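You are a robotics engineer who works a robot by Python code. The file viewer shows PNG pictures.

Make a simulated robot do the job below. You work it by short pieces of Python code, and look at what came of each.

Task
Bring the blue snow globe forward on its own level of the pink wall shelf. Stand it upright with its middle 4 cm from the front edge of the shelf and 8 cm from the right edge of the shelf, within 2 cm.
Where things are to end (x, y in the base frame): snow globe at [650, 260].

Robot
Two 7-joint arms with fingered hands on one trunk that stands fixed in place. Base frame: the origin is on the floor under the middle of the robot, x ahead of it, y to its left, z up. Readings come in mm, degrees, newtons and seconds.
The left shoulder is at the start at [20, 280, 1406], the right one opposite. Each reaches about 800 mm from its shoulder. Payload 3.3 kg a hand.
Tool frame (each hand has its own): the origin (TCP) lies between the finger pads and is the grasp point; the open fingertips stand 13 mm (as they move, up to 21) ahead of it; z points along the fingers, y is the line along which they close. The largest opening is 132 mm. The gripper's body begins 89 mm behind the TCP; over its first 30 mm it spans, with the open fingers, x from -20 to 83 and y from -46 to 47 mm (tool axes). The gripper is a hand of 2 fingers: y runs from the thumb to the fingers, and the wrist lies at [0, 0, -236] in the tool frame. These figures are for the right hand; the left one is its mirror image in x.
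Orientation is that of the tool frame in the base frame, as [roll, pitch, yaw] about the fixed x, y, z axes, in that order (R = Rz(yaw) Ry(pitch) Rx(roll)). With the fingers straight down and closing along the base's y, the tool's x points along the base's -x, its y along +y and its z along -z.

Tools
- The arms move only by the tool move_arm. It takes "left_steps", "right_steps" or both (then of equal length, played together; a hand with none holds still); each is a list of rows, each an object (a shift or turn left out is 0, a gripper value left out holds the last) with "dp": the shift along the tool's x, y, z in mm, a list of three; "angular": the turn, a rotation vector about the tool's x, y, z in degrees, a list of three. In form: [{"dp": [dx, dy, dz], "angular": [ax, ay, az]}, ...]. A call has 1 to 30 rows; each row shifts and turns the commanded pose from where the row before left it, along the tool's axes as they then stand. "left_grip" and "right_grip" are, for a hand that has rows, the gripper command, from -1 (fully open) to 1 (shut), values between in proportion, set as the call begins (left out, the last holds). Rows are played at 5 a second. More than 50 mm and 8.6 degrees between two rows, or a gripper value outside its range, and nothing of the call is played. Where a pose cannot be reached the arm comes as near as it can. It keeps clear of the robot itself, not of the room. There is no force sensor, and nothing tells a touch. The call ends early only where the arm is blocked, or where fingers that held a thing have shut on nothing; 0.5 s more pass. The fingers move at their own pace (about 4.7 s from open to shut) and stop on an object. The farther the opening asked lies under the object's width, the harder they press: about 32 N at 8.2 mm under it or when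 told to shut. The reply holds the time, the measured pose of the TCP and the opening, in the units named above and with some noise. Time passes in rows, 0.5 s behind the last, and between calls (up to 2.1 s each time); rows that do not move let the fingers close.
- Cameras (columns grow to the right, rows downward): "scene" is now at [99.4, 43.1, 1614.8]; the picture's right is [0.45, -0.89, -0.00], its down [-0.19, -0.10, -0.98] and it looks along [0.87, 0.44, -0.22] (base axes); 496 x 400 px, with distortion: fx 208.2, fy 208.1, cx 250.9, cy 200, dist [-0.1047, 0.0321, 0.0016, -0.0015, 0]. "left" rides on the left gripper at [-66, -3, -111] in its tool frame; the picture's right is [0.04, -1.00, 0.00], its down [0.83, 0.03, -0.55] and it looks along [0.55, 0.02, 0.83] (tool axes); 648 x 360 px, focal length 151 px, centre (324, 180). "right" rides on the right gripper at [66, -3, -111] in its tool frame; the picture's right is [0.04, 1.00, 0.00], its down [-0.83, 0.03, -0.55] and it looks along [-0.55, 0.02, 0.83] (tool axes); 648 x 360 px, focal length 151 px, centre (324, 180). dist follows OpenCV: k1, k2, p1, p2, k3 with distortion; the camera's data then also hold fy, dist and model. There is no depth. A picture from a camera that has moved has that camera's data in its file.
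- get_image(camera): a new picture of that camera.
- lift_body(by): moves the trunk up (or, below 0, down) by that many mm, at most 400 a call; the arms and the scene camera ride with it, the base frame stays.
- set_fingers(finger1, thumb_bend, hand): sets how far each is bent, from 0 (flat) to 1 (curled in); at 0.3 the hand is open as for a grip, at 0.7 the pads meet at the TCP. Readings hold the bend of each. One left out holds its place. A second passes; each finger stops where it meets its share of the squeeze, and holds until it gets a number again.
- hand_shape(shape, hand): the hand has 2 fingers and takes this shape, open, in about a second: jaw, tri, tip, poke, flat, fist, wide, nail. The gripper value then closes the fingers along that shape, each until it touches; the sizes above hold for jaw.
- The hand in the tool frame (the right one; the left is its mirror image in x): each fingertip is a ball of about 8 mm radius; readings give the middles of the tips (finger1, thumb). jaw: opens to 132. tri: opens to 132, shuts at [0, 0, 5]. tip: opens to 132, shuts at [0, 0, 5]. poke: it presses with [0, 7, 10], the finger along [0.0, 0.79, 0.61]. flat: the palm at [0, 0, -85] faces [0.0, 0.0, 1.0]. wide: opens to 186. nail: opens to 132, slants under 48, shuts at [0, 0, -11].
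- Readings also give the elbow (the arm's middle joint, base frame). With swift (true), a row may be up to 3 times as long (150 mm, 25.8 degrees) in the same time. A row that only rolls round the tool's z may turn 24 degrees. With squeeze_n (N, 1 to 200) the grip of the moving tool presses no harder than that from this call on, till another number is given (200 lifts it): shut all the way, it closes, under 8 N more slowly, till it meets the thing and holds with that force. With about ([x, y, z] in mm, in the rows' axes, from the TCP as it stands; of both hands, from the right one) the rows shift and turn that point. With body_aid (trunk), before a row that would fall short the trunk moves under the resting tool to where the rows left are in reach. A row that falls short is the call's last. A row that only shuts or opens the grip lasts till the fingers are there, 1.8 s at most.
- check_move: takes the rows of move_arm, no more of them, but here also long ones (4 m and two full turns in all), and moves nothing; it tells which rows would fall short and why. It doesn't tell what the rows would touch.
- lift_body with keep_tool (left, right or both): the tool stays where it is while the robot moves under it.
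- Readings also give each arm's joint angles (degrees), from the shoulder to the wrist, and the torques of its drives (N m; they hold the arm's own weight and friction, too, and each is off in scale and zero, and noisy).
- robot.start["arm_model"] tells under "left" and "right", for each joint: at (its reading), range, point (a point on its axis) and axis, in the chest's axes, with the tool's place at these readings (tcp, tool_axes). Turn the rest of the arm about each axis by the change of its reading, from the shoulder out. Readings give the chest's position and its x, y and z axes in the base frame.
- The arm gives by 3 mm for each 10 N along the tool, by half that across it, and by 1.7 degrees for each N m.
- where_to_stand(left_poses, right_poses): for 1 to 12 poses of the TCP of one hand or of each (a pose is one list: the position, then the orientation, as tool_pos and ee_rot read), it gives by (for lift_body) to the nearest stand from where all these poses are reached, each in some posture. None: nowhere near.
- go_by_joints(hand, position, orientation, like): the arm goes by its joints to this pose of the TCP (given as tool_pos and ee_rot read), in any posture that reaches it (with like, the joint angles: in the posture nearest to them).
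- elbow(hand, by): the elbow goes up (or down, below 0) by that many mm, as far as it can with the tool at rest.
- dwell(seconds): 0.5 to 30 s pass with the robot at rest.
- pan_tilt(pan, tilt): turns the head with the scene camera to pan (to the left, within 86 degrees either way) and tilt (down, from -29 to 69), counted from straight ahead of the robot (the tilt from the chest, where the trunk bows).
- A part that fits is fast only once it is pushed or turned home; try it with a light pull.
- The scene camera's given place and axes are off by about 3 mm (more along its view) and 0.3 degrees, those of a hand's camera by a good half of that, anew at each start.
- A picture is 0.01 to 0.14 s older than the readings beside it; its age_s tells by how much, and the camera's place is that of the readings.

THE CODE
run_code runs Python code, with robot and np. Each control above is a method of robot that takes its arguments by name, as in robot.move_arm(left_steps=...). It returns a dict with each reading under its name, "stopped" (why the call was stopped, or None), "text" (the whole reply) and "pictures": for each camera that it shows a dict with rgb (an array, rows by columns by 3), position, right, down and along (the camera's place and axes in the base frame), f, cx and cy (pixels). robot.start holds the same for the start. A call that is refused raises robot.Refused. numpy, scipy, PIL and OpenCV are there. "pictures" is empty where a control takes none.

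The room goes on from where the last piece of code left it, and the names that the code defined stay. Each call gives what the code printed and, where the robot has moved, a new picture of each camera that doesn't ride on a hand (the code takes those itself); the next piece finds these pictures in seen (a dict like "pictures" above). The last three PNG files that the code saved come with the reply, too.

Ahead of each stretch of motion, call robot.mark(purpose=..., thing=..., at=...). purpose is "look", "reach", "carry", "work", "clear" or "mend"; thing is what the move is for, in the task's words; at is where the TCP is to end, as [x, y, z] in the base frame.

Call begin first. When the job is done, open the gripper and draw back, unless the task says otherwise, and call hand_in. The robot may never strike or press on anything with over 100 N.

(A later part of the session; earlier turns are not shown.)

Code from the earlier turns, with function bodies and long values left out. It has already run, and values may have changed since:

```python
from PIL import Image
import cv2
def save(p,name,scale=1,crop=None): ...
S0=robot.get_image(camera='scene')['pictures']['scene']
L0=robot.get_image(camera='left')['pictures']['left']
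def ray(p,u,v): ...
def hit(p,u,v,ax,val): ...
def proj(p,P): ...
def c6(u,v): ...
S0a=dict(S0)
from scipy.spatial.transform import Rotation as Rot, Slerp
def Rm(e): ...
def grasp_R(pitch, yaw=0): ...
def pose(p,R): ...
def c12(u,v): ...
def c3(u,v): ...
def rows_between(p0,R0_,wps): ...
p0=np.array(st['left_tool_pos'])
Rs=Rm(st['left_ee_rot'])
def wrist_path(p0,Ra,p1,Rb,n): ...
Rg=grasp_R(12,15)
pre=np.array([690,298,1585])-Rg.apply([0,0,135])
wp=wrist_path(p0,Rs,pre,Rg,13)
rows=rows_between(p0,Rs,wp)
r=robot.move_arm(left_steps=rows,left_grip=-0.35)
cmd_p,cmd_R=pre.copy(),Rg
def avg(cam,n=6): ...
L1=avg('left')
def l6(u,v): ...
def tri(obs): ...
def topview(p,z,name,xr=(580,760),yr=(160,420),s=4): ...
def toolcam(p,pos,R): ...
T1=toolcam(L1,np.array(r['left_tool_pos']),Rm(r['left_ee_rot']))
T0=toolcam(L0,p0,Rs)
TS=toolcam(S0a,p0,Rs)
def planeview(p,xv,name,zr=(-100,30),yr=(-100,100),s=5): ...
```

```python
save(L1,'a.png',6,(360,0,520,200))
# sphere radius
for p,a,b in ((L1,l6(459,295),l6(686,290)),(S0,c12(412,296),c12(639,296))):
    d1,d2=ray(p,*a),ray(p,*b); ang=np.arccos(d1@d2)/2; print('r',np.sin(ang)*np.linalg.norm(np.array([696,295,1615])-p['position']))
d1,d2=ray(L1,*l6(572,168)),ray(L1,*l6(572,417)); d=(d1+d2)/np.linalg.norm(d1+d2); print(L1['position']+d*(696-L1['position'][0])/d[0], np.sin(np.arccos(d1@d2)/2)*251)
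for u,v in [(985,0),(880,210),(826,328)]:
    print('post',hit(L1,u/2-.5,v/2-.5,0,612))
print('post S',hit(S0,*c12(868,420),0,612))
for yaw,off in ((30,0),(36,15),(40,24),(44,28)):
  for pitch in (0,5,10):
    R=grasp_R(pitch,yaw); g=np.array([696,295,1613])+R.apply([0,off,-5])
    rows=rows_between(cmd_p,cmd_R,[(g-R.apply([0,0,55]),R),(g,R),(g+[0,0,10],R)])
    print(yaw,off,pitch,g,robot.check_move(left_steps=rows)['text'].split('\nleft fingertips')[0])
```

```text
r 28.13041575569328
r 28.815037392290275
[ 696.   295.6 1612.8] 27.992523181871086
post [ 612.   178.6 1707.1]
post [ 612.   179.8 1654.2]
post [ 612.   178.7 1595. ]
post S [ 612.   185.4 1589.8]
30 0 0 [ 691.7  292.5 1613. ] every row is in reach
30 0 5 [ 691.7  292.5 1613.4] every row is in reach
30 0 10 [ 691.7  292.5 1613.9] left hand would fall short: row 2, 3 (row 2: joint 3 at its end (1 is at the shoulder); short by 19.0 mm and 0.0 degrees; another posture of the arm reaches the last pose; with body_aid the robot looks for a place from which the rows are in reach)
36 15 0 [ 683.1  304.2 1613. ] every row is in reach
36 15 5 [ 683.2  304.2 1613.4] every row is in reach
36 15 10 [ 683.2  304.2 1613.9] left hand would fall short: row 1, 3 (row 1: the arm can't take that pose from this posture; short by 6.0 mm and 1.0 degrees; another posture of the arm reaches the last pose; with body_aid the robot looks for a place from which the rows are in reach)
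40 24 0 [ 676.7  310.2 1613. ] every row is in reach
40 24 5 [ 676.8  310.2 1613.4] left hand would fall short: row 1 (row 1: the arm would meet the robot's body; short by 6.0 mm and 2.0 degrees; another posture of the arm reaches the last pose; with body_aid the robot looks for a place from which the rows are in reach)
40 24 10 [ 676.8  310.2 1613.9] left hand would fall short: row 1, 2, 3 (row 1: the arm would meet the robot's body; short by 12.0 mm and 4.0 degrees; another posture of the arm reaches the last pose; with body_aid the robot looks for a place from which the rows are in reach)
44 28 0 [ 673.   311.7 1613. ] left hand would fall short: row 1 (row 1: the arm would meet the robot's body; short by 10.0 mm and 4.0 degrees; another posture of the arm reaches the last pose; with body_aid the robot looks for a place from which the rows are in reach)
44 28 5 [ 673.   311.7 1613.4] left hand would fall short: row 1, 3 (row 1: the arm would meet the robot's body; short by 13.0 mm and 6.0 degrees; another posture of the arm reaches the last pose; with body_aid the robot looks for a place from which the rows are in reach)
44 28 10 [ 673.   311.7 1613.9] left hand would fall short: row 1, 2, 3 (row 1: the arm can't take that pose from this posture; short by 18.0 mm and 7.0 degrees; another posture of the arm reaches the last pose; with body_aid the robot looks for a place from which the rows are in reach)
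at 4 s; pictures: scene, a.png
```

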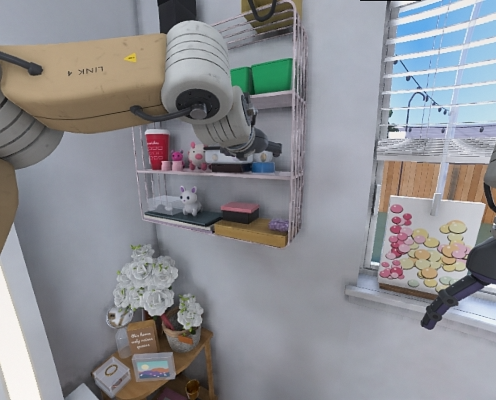

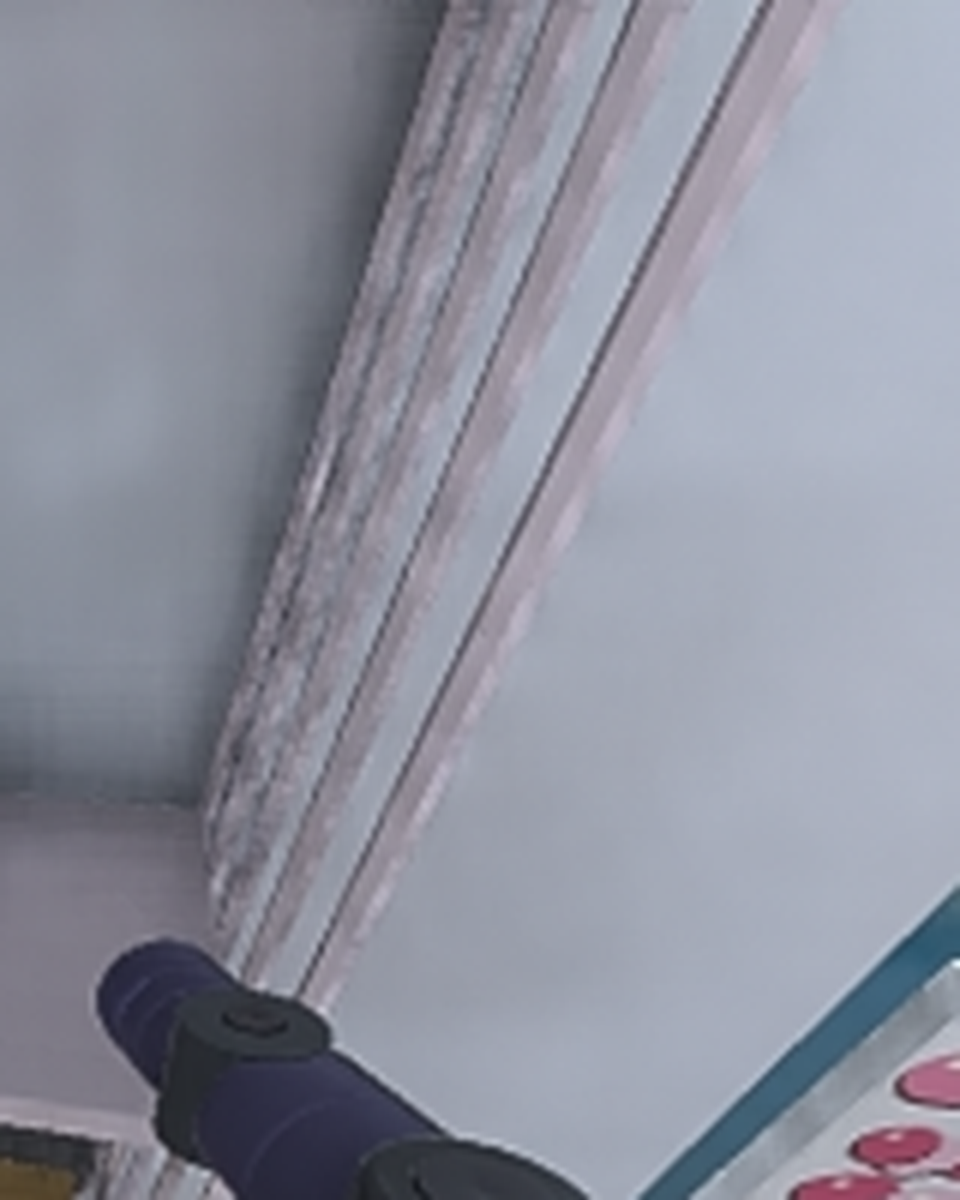

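```python
planeview(T0,-10,'a.png');planeview(T0,0,'b.png')
```

```text
at 4 s; pictures: a.png, b.png
```

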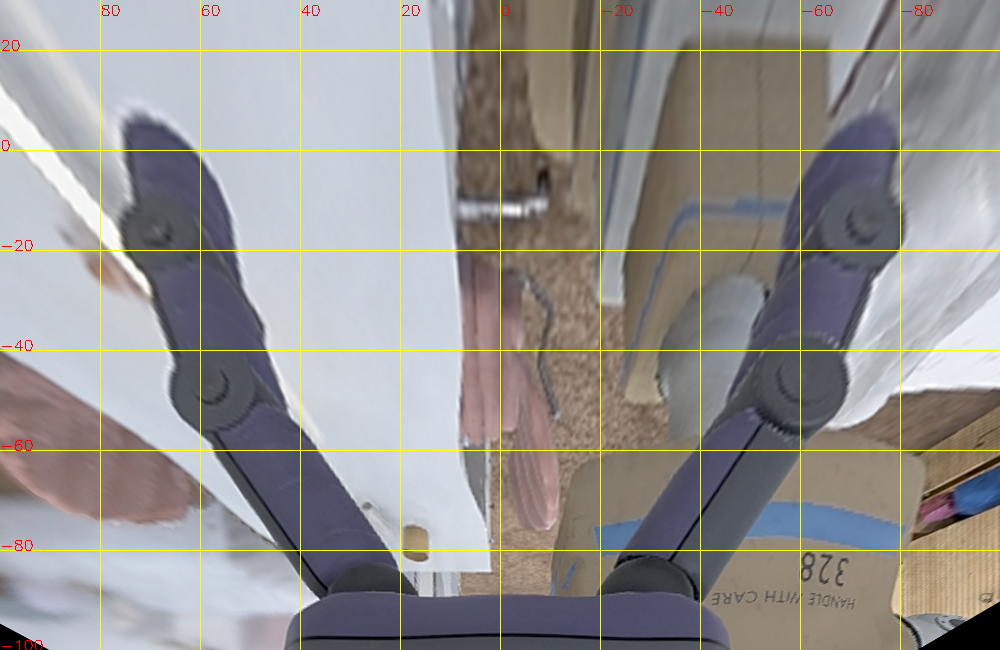

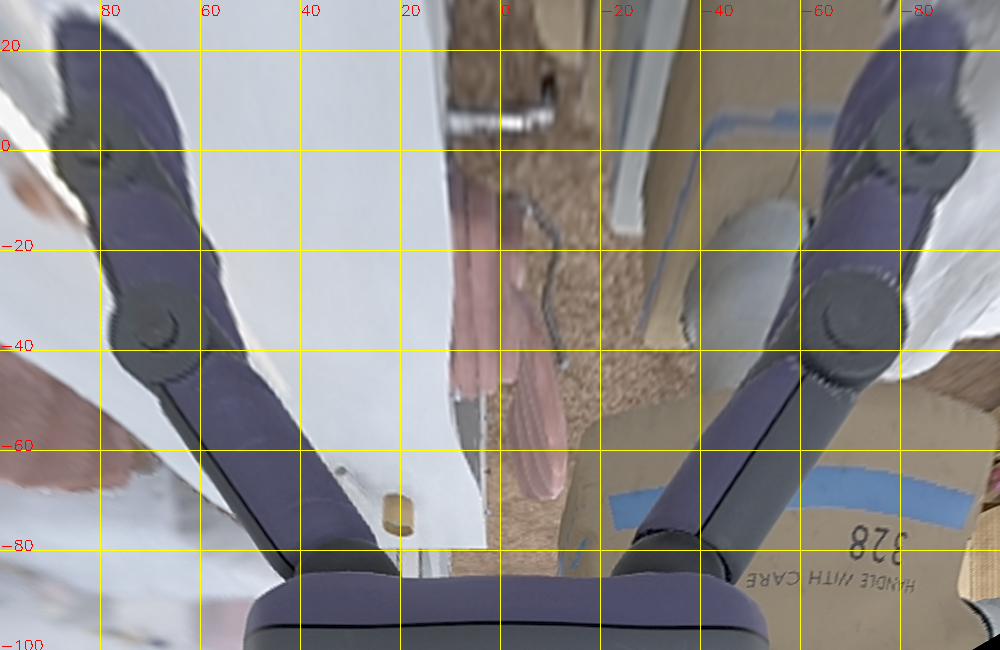

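```python
G=np.array([696,295.5,1613.])
def finger_pts(t):  # t: tip half spacing
    dj=np.interp(t,[8,36,52.5,74.5],[27,47,57.5,70]); mj=np.interp(t,[8,36,52.5,74.5],[46,56,59,59])
    k=np.array([[27,-92],[mj,-51],[dj,-17],[t,5]]);rad=[11,10,8.5,8];out=[]
    for i in range(3):
        for s in np.linspace(0,1,10): out.append([*(k[i]+(k[i+1]-k[i])*s),rad[i]+(rad[i+1]-rad[i])*s])
    return np.array(out)
def clear(p,R,t,G=G,boxy=332):
    f=finger_pts(t); f=np.vstack([f,f*[-1,1,1]])
    body=np.array([[y,z,0] for y in(-46,46) for z in np.arange(-138,-88,3)]+[[0,z,30] for z in np.arange(-200,-138,4)]+[[0,-236,55]])
    a=np.vstack([f,body]);W=p+R.apply(np.c_[np.zeros(len(a)),a[:,0],a[:,1]]);rr=a[:,2]
    dside=(np.hypot(np.maximum(607-W[:,0],0),np.where(W[:,0]>607,W[:,1]-181,W[:,1]-181))-4-rr).min()
    dbox=(np.hypot(np.maximum(622-W[:,0],0),np.maximum(boxy-W[:,1],0))-rr).min()
    dg=np.linalg.norm(W-G,axis=1)-28-rr
    return np.array([dside,dbox,dg[:30].min(),dg[30:60].min(),(737-W[:,0]-rr).min()])
Rg=grasp_R(3,30)
g=G+Rg.apply([0,-1,-12]); p2=g-Rg.apply([0,0,22])
sl=Slerp([0,1],Rot.concatenate([cmd_R,Rg]))
c1=cmd_p+cmd_R.apply([0,0,30]);c1[2]=1614;c2=p2-Rg.apply([0,0,22])
wp=[];n=9
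for i in range(1,n+1):
    t=i/n;s=.4*t+.6*(3*t*t-2*t**3);s=min(s,1)
    q=(1-s)**3*cmd_p+3*s*(1-s)**2*c1+3*s*s*(1-s)*c2+s**3*p2
    wp.append((q,sl(s))); th=max(39.5,52.5-14*.2*(i-1)*.8)
    print(q,th,clear(q,sl(s),th))
print(g,clear(g,Rg,39.5))
rows=rows_between(cmd_p,cmd_R,wp)
print(robot.check_move(left_steps=rows_between(cmd_p,cmd_R,wp+[(g,Rg),(g+[0,0,10],Rg)]))['text'])
```

```text
[ 568.3  265.2 1613.3] 52.5 [ 28.1  57.2 103.1  98.5 141.5]
[ 578.5  266.7 1613.6] 50.26 [ 25.5  48.2  93.5  87.4 130.7]
[ 592.6  268.  1614. ] 48.019999999999996 [ 19.6  36.   80.2  73.2 115.8]
[ 609.5  269.  1614.5] 45.78 [11.7 22.9 64.3 57.7 98.2]
[ 626.9  270.  1614.9] 43.54 [ 2.5 13.6 47.6 43.  80.1]
[ 642.6  271.4 1615.1] 41.3 [ 3.1 13.2 32.5 30.8 64. ]
[ 654.9  273.4 1615.1] 39.5 [ 4.7 13.3 21.  21.9 51.4]
[ 662.9  275.7 1615. ] 39.5 [ 5.7 11.3 14.9 16.8 42.6]
[ 667.1  277.7 1614.8] 39.5 [ 3.8  9.6 12.2 13.8 37.8]
[ 686.1  288.6 1613.6] [ 3.7 -1.3  3.1  5.1 18.8]
every row is in reach
left fingertips at the last pose, as now bent (base frame): [[663.0, 336.0, 1624.0], [716.0, 245.0, 1624.0]]
at 4 s; pictures: scene
```

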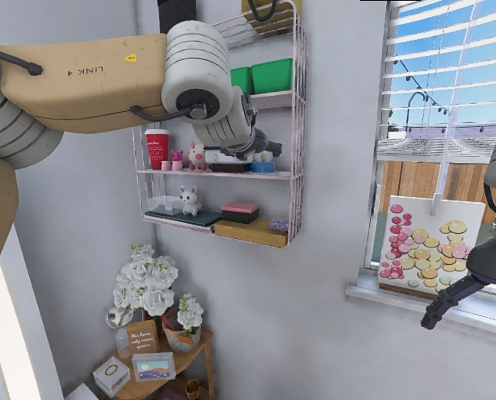

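```python
R2=grasp_R(3,28); p2=np.array([666,279.5,1614.5])
sl=Slerp([0,1],Rot.concatenate([cmd_R,R2]))
c1=np.array([590,277,1614]);c2=np.array([640,277,1614.5])
wp=[];n=10
for i in range(1,n+1):
    t=i/n;s=min(.4*t+.6*(3*t*t-2*t**3),1)
    q=(1-s)**3*cmd_p+3*s*(1-s)**2*c1+3*s*s*(1-s)*c2+s**3*p2
    wp.append((q,sl(s))); th=max(39.5,52.5-14*.2*(i-1)*.8)
    c=clear(q,sl(s),th);print(q,c); assert c.min()>5
rows=rows_between(cmd_p,cmd_R,wp)
ck=robot.check_move(left_steps=rows)['text'];print(ck);assert 'every row' in ck
robot.mark(purpose='reach',thing='blue snow globe',at=[float(x) for x in p2])
r=robot.move_arm(left_steps=rows,left_grip=0.03);print(r['text'])
cmd_p,cmd_R=p2,R2
L2=avg('left');save(L2,'l.png',2);save(L2,'l2.png',5,(220,40,440,240))
```

```text
[ 567.4  265.9 1613.2] [ 29.3  57.7 104.   99.  142.7]
[ 575.5  268.7 1613.4] [ 29.   50.1  96.4  89.1 134.3]
[ 586.6  271.5 1613.7] [ 26.   39.7  86.   76.6 122.7]
[ 600.   273.9 1613.9] [ 21.9  27.5  73.3  62.6 108.8]
[ 614.8  275.7 1614.1] [15.  15.2 59.2 48.3 93.6]
[ 629.5  276.9 1614.3] [ 9.7  7.7 45.1 35.2 78.7]
[ 642.8  277.9 1614.4] [10.1  8.1 32.3 24.7 65.2]
[ 653.6  278.5 1614.5] [10.3  7.8 23.1 18.3 53.5]
[ 661.3  279.1 1614.5] [10.4  7.5 16.7 14.7 45.1]
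[ 666.   279.5 1614.5] [ 9.3  7.3 13.  13.1 40. ]
every row is in reach
left fingertips at the last pose, as now bent (base frame): [[645.0, 327.0, 1615.0], [694.0, 235.0, 1615.0]]
clock: 6.9
left_tool_pos: [664.8, 278.9, 1615.2]
left_ee_rot: [-176.7, 87.1, -148.5]
left_opening: 64.3
left_shape: jaw
left_bend: [0.51, 0.51]
left_fingertips: [[0.2, 40.1, 6.2], [-0.8, -40.9, 4.9]]
left_joint angles: [136.6, 0.5, -124.3, 50.6, -66.2, -26.7, -112.2]
left_joint torques: [15.45, 1.99, 1.82, -2.64, 0.71, -0.89, 0.05]
left_elbow: [231.1, 260.6, 1604.4]
right_tool_pos: [447.1, -172.2, 1360.6]
right_ee_rot: [-179.8, 0.0, 179.9]
right_opening: 131.7
right_shape: jaw
right_bend: [0.3, 0.3]
right_fingertips: [[0.3, 73.6, 5.3], [-0.1, -74.5, 4.7]]
right_joint angles: [142.2, -4.7, -144.3, 63.3, -67.7, 70.7, 55.2]
right_joint torques: [13.48, 2.39, 0.78, -3.72, -0.12, -0.04, 0.0]
right_elbow: [215.9, -242.3, 1618.9]
left joints allow a turn about the tool's z of: [70.0, -360.0]
trunk travel left (down, up): [-687.0, 74.0]
chest position: [6.1, 0.2, 1404.0]
chest axes: [[1.0, 0.0, -0.005], [0.0, 1.0, -0.0002], [0.005, 0.0002, 1.0]]
head pan, tilt: [26.6, 12.3]
at 7 s; pictures: scene, l.png, l2.png
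```

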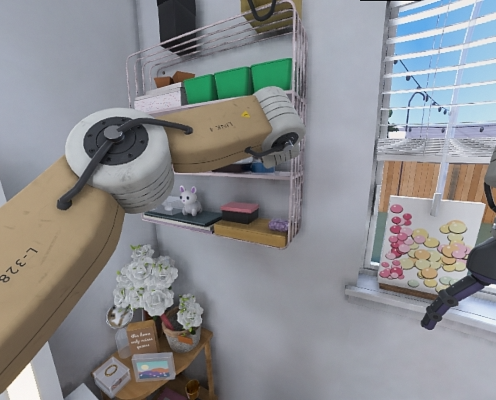

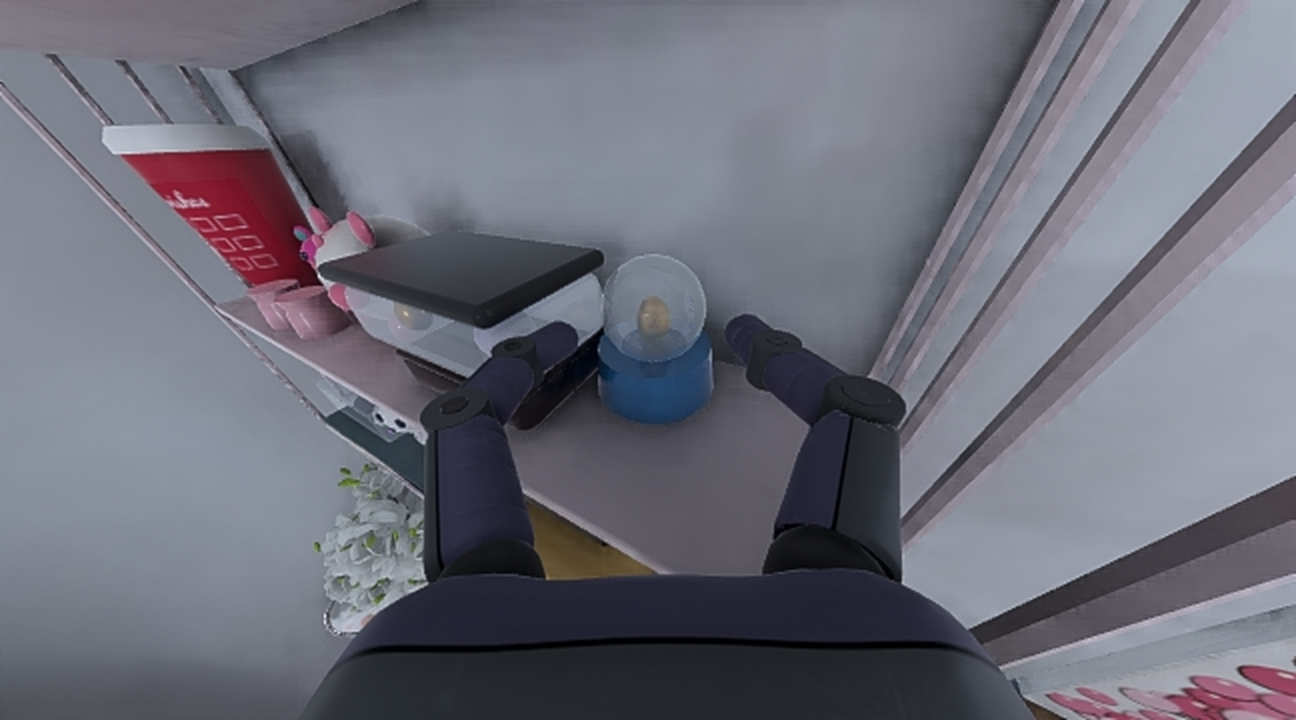

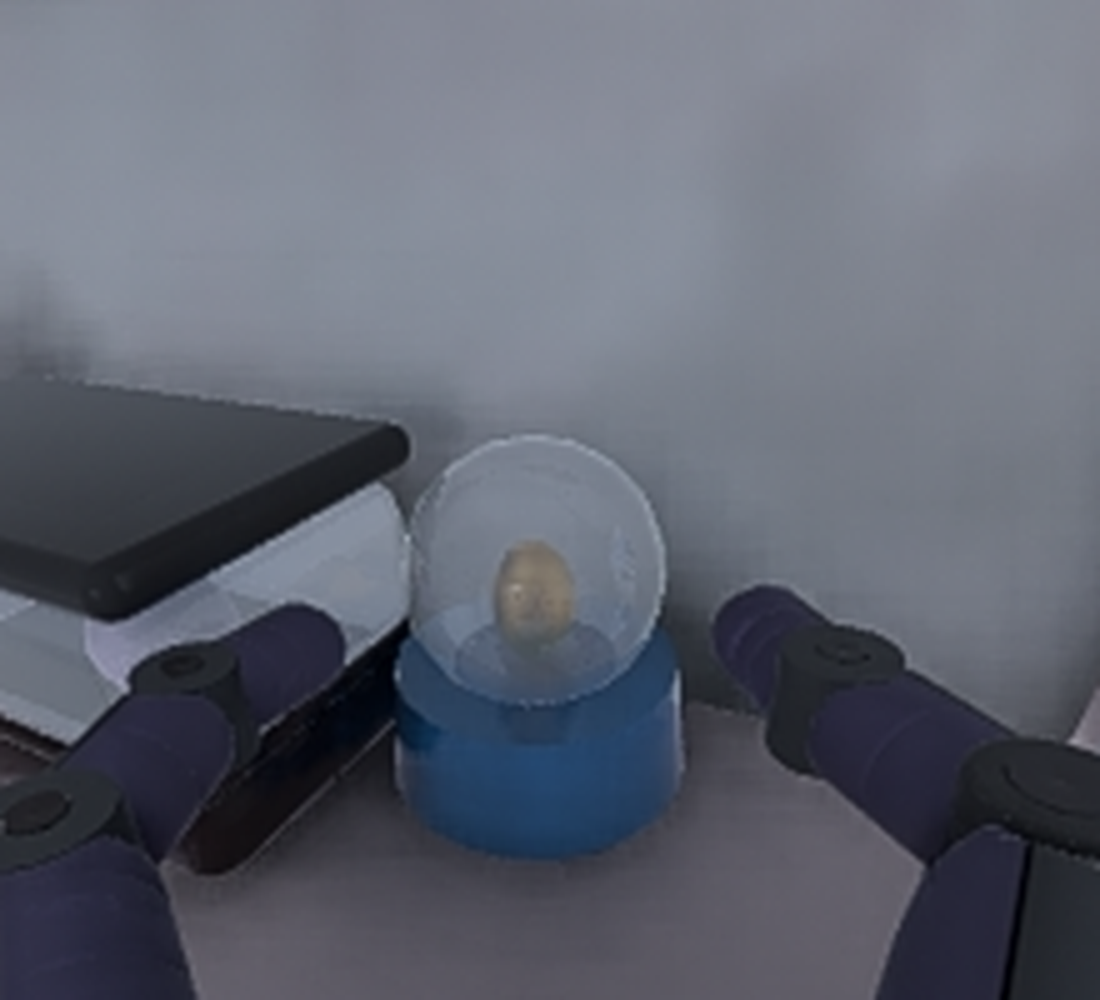

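```python
def l5(u,v): return 220+u/5-.5,40+v/5-.5
def cone(p,pts):
    D=np.array([ray(p,*x) for x in pts]);w=np.linalg.lstsq(D,np.ones(len(D)),rcond=None)[0]
    return w/np.linalg.norm(w),np.arccos(1/np.linalg.norm(w))
a1,h1=cone(L1,[l6(*x) for x in [(459,295),(686,290),(572,168),(572,417),(490,205),(655,205),(650,380),(490,378)]])
a2,h2=cone(L2,[l5(*x) for x in [(408,570),(666,570),(537,434),(537,705),(445,475),(628,474),(625,668),(447,667)]])
X,res=tri([(L1,proj(L1,L1['position']+a1*100)),(L2,proj(L2,L2['position']+a2*100))])
print(X,res,np.sin(h1)*np.linalg.norm(X-L1['position']),np.sin(h2)*np.linalg.norm(X-L2['position']))
print('egg',tri([(L2,l5(535,595)),(L1,l6(574,326))]))
print('lid fr',tri([(L2,l5(105,620)),(L1,l6(292,339))]))
print('lid br',tri([(L2,l5(409,445)),(L1,l6(443,192))]))
print('box fr bottom',tri([(L2,l5(212,875)),(L1,l6(350,597))]))
print('edge',[hit(L2,u/2-.5,v/2-.5,2,1560) for u,v in[(530,488),(665,568)]])
print('post',[hit(L2,u/2-.5,v/2-.5,0,610) for u,v in[(1290,478),(1290,570)]], [hit(L2,u/2-.5,v/2-.5,1,181) for u,v in[(1290,478),(1290,570)]])
print(L2['position'])
pm,Rmm=np.array(r['left_tool_pos']),Rm(r['left_ee_rot'])
for t in r['left_fingertips']:
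    P=pm+Rmm.apply(t);print(P,(proj(L2,P)+.5-[220,40])*5)
topview(L2,1560,'t1.png');topview(L2,1590,'t2.png')
```

```text
[ 706.6  298.3 1608.7] [array([0.1, 0.1]), array([-0.1, -0.2])] 29.468990087282606 29.16458253168571
egg (array([ 707. ,  298.7, 1602.1]), [array([0.3, 0.5]), array([-0.2, -0.4])])
lid fr (array([ 630.5,  336.2, 1627.7]), [array([0.1, 0.2]), array([-0.1, -0.1])])
lid br (array([ 711.4,  332.9, 1631.8]), [array([0. , 0.1]), array([-0. , -0.1])])
box fr bottom (array([ 633.1,  340.8, 1560.7]), [array([0.4, 0.6]), array([-0.4, -0.4])])
edge [array([ 609.9,  314. , 1560. ]), array([ 609.4,  245.4, 1560. ])]
post [array([ 610. ,  183.5, 1660.1]), array([ 610. ,  175.9, 1649.4])] [array([ 612.3,  181. , 1658.6]), array([ 605.9,  181. , 1653.2])]
[ 570.   225.6 1686.6]
[ 651.3  317.2 1614.6] [301.2 652.7]
[ 688.5  245.2 1615.9] [757.2 634.9]
at 7 s; pictures: t1.png, t2.png
```

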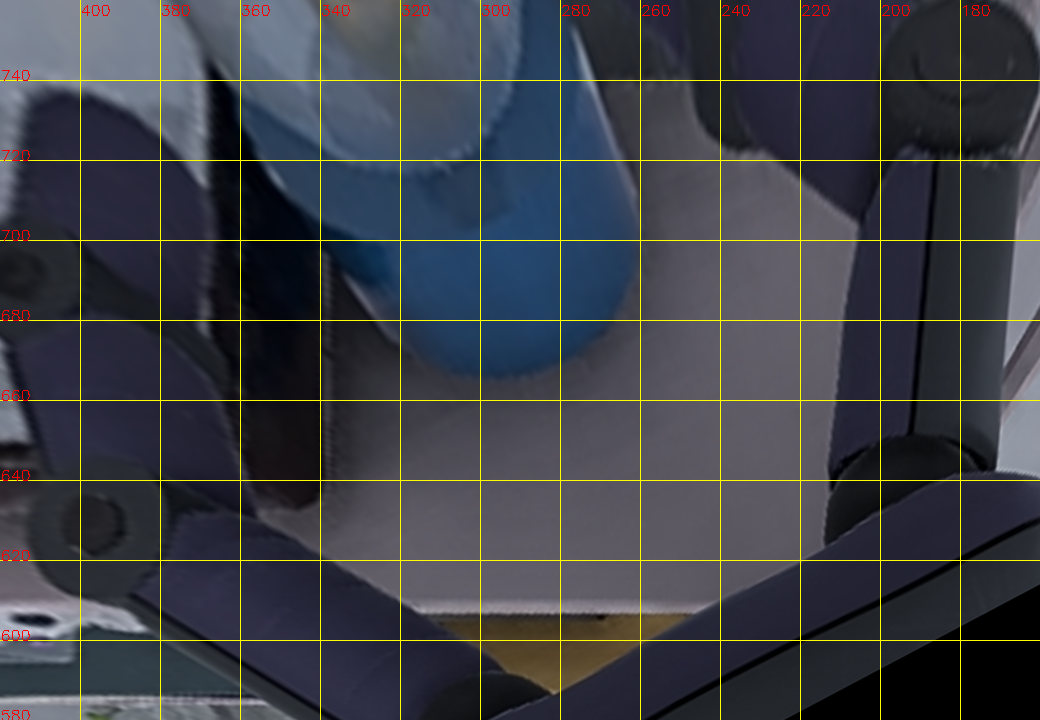

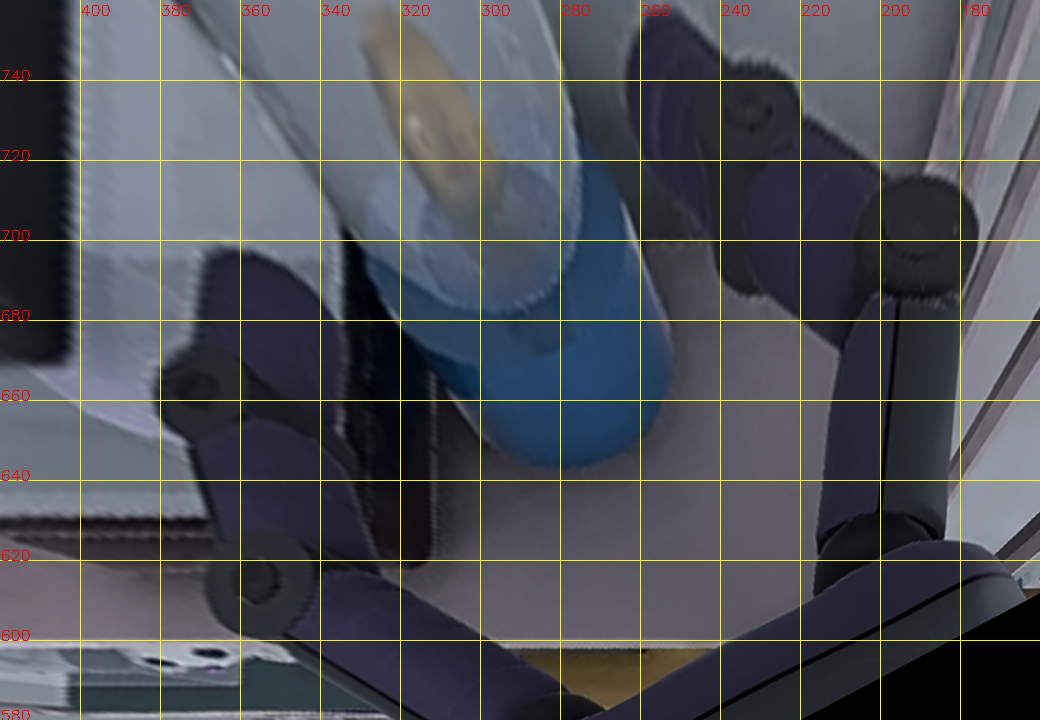

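```python
G=np.array([703,296.5,1611.]);bias=np.array([1,.7,-.5])
Rg=grasp_R(3,30); g=G+Rg.apply([1,-1,-11])
sl=Slerp([0,1],Rot.concatenate([cmd_R,Rg]))
wp=[(cmd_p+(g+bias-cmd_p)*s,sl(s)) for s in (.25,.55,.8,.94,1)]
for q,R in wp: print(q,clear(q-bias,R,38.7,G,335))
rows=rows_between(cmd_p,cmd_R,wp)
ck=robot.check_move(left_steps=rows_between(cmd_p,cmd_R,wp+[(g+bias+[-3,-3,8],Rg)]))['text'];print(ck);assert 'every row' in ck
robot.mark(purpose='reach',thing='blue snow globe',at=[float(x) for x in g])
r=robot.move_arm(left_steps=rows,left_grip=0.08);print(r['text'][:520])
cmd_p,cmd_R=wp[-1]
L3=avg('left');save(L3,'l.png',2);save(L3,'l2.png',5,(220,70,440,270))
```

```text
[ 673.2  282.3 1613.4] [ 7.3  9.  13.8 11.2 33.9]
[ 681.9  285.7 1612.1] [ 5.   5.7  8.2  6.9 24.9]
[ 689.2  288.6 1611. ] [ 2.8  3.   4.4  4.8 17.4]
[ 693.2  290.1 1610.3] [ 1.7  1.5  2.8  4.2 13.2]
[ 694.9  290.8 1610.1] [ 1.1  0.9  2.2  4.2 11.4]
every row is in reach
left fingertips at the last pose, as now bent (base frame): [[676.0, 325.0, 1618.0], [715.0, 255.0, 1618.0]]
clock: 8.7
left_tool_pos: [694.3, 290.4, 1610.9]
left_ee_rot: [-179.3, 86.9, -149.3]
left_opening: 61.0
left_shape: jaw
left_bend: [0.52, 0.52]
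left_fingertips: [[0.0, 38.4, 4.6], [0.4, -39.1, 5.2]]
left_joint angles: [129.8, -5.2, -127.7, 31.8, -60.6, -21.9, -120.9]
left_joint torques: [16.4, 2.26, 1.01, -2.54, 0.76, -0.82, 0.03]
left_elbow: [252.6, 232.8, 1577.4]
right_tool_pos: [447.2, -172.5, 1360.6]
right_ee_rot: [-179.8, -0.1, 179.9]
right_opening: 131.7
right_shape: jaw
right_bend: [0.3, 0.3]
right_fingertip
at 9 s; pictures: scene, l.png, l2.png
```

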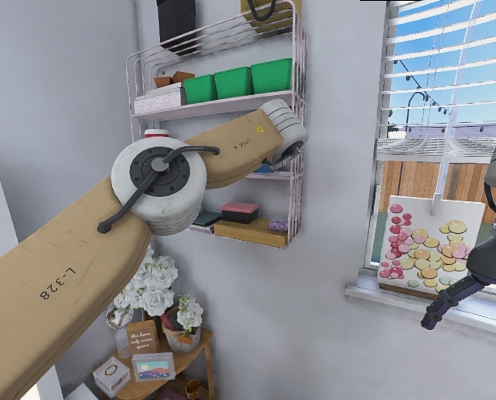

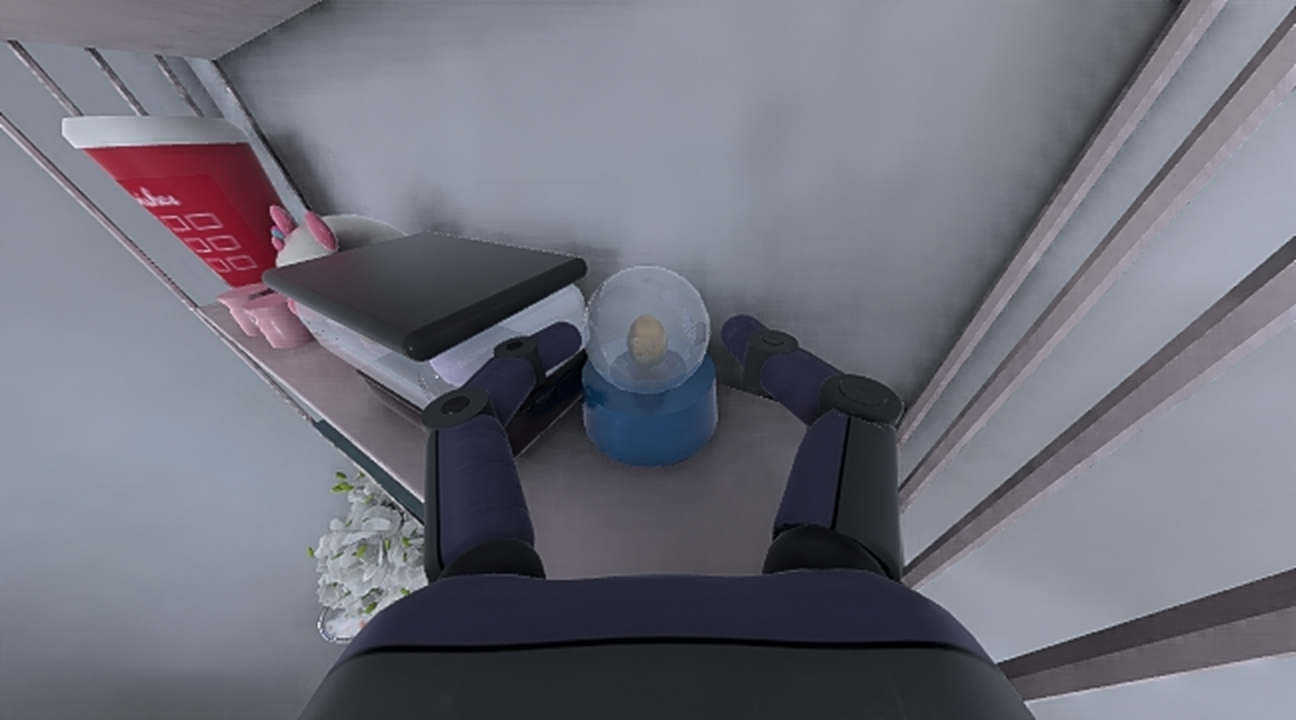

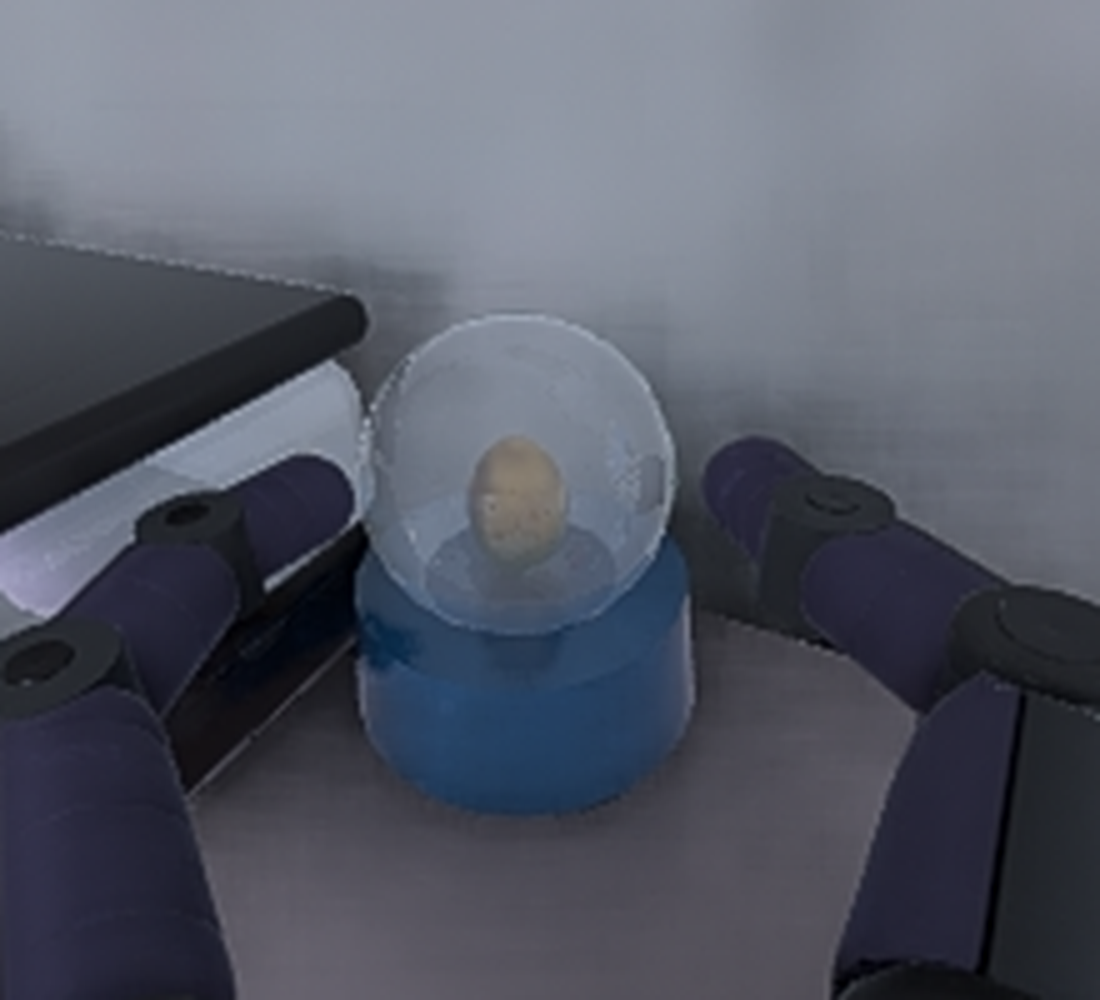

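```python
def m5(u,v): return 220+u/5-.5,70+v/5-.5
a3,h3=cone(L3,[m5(*x) for x in [(361,472),(676,475),(519,314),(519,635)]])
ob=[(p,proj(p,p['position']+a*100)) for p,a in((L1,a1),(L2,a2),(L3,a3))]
for o in (ob,ob[1:]):
    X,res=tri(o);print(X,res,[np.sin(h)*np.linalg.norm(X-p['position']) for p,h in((L1,h1),(L2,h2),(L3,h3))])
    print('tool',Rm(r['left_ee_rot']).inv().apply(X-r['left_tool_pos']))
print('lid fr',tri([(L2,l5(105,620)),(L1,l6(292,339)),(L3,(420/2-.5,361/2-.5))]))
print('lid br',tri([(L2,l5(409,445)),(L1,l6(443,192)),(L3,m5(367,318))]))
topview(L3,1558,'t1.png')
```

```text
[ 706.2  298.4 1609.2] [array([-0.1, -0.1]), array([-0.4, -0.4]), array([0.6, 0.5])] [np.float64(29.404310665613316), np.float64(29.07204153062827), np.float64(29.168993193424544)]
tool [ 0.9  1.  14.4]
[ 708.3  299.7 1607.9] [array([-0.5, -0.3]), array([0.6, 0.4])] [np.float64(29.704917551524016), np.float64(29.54172475346172), np.float64(29.73841151567066)]
tool [ 2.1  1.1 16.9]
lid fr (array([ 630.8,  336.7, 1628.1]), [array([-0.2, -0.6]), array([-0.4, -0.6]), array([1. , 1.8])])
lid br (array([ 709.1,  332. , 1633.1]), [array([-0.6, -0.4]), array([-0.1, -0.7]), array([0.9, 1.3])])
at 9 s; pictures: t1.png
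```

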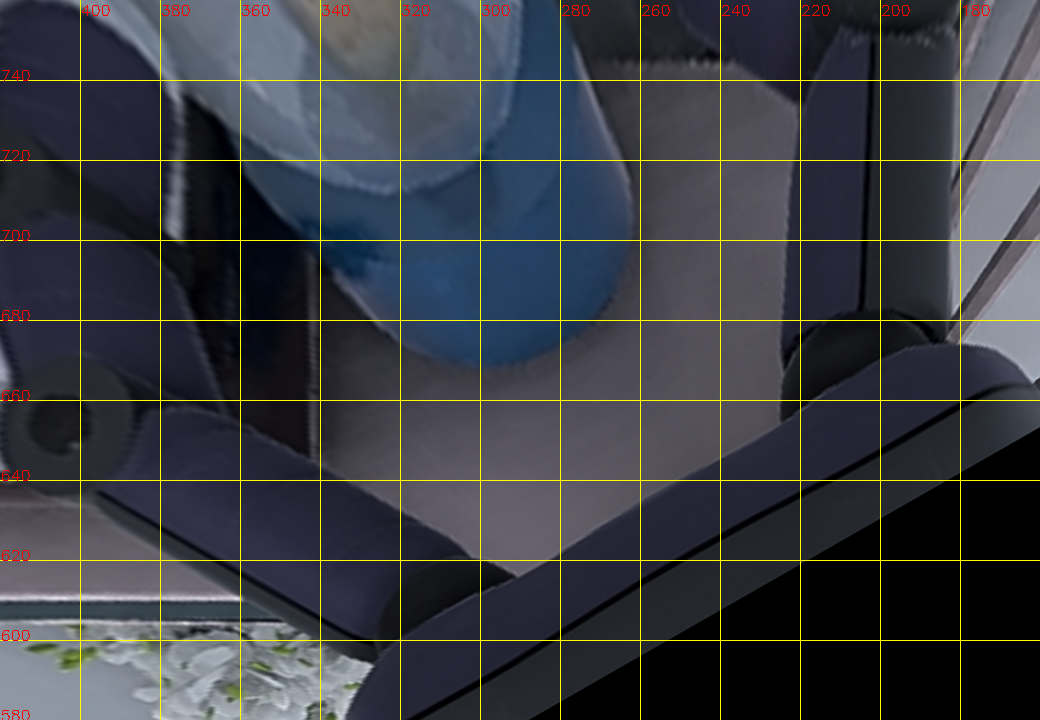

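```python
G=np.array([706,298.3,1609.3])
q=cmd_p+cmd_R.apply([2,0,5.5])
rows=rows_between(cmd_p,cmd_R,[(q,cmd_R)])
ck=robot.check_move(left_steps=rows_between(cmd_p,cmd_R,[(q,cmd_R),(q+[-4,-2,8],cmd_R)]))['text'];assert 'every row' in ck
robot.mark(purpose='reach',thing='blue snow globe',at=[float(x) for x in q])
r=robot.move_arm(left_steps=rows);cmd_p=q
r=robot.move_arm(left_steps=[{'dp':[0,0,0]}],left_grip=1,squeeze_n=20);print(r['text'][:420],r['stopped'])
L4=avg('left');save(L4,'l2.png',5,(220,70,440,270))
```

```text
clock: 10.4
left_tool_pos: [698.0, 293.5, 1609.0]
left_ee_rot: [-176.6, 86.8, -146.5]
left_opening: 51.6
left_shape: jaw
left_bend: [0.54, 0.55]
left_fingertips: [[0.1, 33.8, 4.8], [0.6, -34.3, 4.9]]
left_joint angles: [128.5, -5.8, -128.2, 29.0, -59.3, -21.1, -122.3]
left_joint torques: [16.45, 1.82, 0.81, -3.06, 0.92, -0.85, -0.05]
left_elbow: [257.4, 231.3, 1571.5]
right_tool_pos: [447.2, -172.4, 1360.7]
right_ee_ None
at 10 s; pictures: scene, l2.png
```

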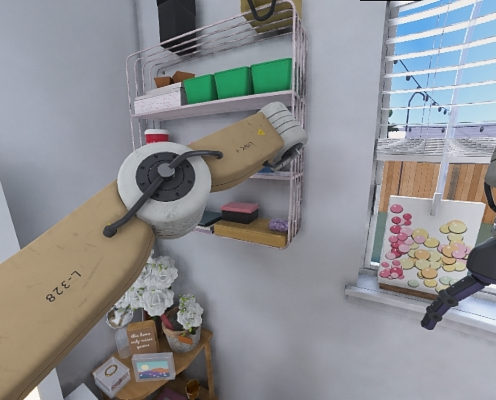

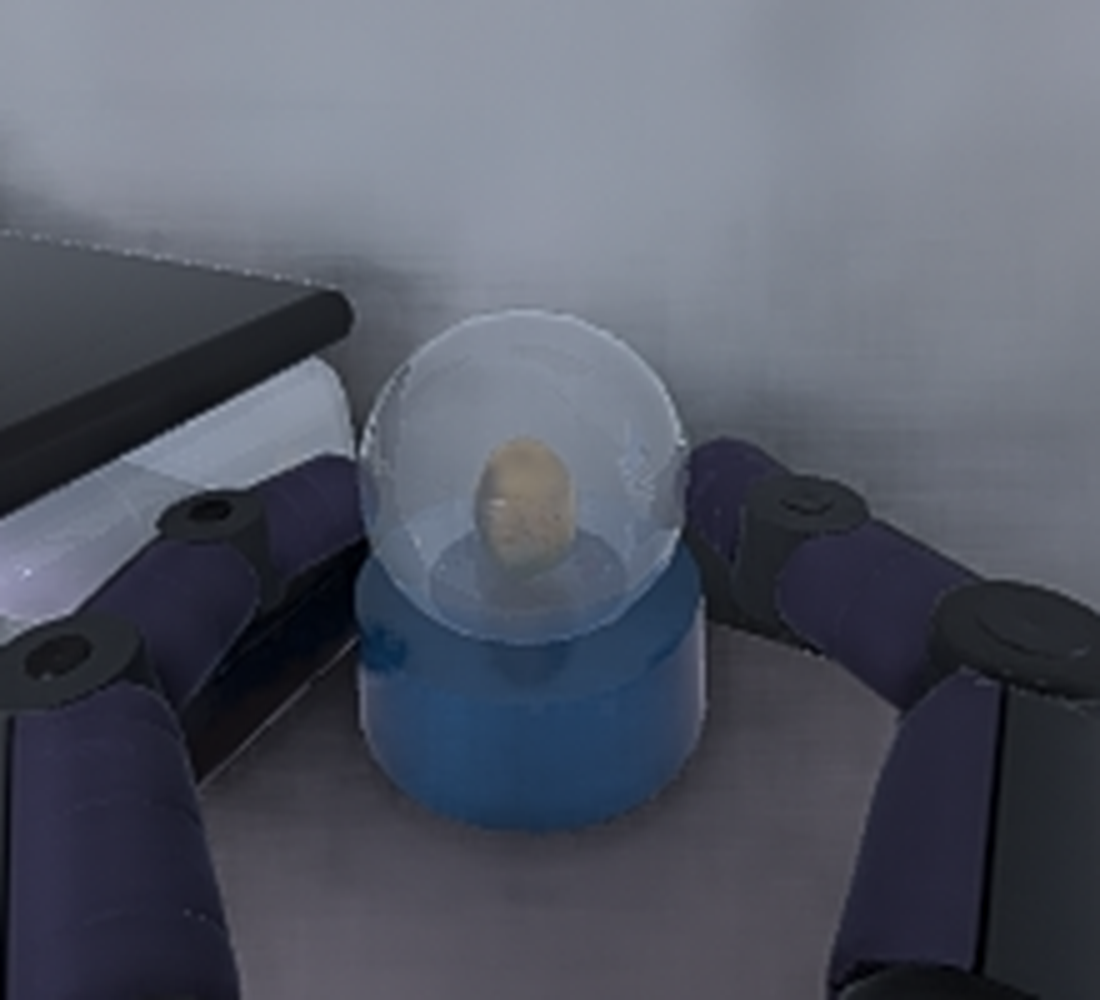

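```python
grip_p,grip_R=cmd_p.copy(),cmd_R
Rp=grasp_R(3,10)
place=np.array([651,260,0.])-Rp.apply([0,0,7])+[1,.5,0];place[2]=grip_p[2]
sl=Slerp([0,1],Rot.concatenate([cmd_R,Rp]))
ss=[0,.03,.1,.22,.37,.53,.68,.82,.93,.985,1];hh=[3,7,10,11,11,11,11,10,9,7,5]
wp=[(grip_p+(place-grip_p)*s+[0,0,h],sl(1-(1-s)**1.3)) for s,h in zip(ss,hh)]
for q,R in wp: print(q,clear(q-bias,R,34.5,G,335)[[0,1,4]])
rows=rows_between(cmd_p,cmd_R,wp)
ck=robot.check_move(left_steps=rows)['text'];print(ck);assert 'every row' in ck
robot.mark(purpose='carry',thing='blue snow globe',at=[float(x) for x in place])
r=robot.move_arm(left_steps=rows);print(r['text'][:420],r['stopped'])
cmd_p,cmd_R=wp[-1]
L5=avg('left');save(L5,'l.png',2);save(L5,'l2.png',5,(220,70,440,270));S5=avg('scene');save(S5,'s2.png',12,(220,130,310,195))
```

```text
[ 699.6  293.5 1610.8] [1.  1.8 8.8]
[ 698.   292.5 1614.8] [ 2.8  2.7 10.8]
[ 694.2  290.1 1617.8] [ 6.5  4.2 15.5]
[ 687.6  286.  1618.8] [12.   6.5 23.5]
[ 679.4  280.8 1618.8] [15.1  9.5 33.5]
[ 670.7  275.4 1618.8] [11.5 13.  44.1]
[ 662.6  270.2 1618.8] [ 8.1 16.  53.9]
[ 654.9  265.4 1617.8] [ 4.8 19.7 62.9]
[ 648.9  261.7 1616.8] [ 2.1 23.2 69.8]
[ 645.9  259.8 1614.8] [ 0.8 25.1 73.1]
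[ 645.1  259.3 1612.8] [ 0.5 25.7 74. ]
every row is in reach
left fingertips at the last pose, as now bent (base frame): [[643.0, 293.0, 1613.0], [655.0, 226.0, 1613.0]]
clock: 13.7
left_tool_pos: [643.3, 259.9, 1613.5]
left_ee_rot: [-177.8, 87.0, -167.8]
left_opening: 51.7
left_shape: jaw
left_bend: [0.54, 0.55]
left_fingertips: [[0.1, 33.8, 4.8], [0.5, -33.9, 3.9]]
left_joint angles: [142.9, 20.3, -118.1, 79.6, -54.3, -29.9, -117.5]
left_joint torques: [14.11, -0.69, 4.36, -3.34, 1.02, -1.28, 0.03]
left_elbow: [201.8, 356.5, 1622.6]
right_tool_pos: [446.1, -172.7, 1358.7]
right_ee_ None
at 14 s; pictures: scene, l.png, l2.png, s2.png
```

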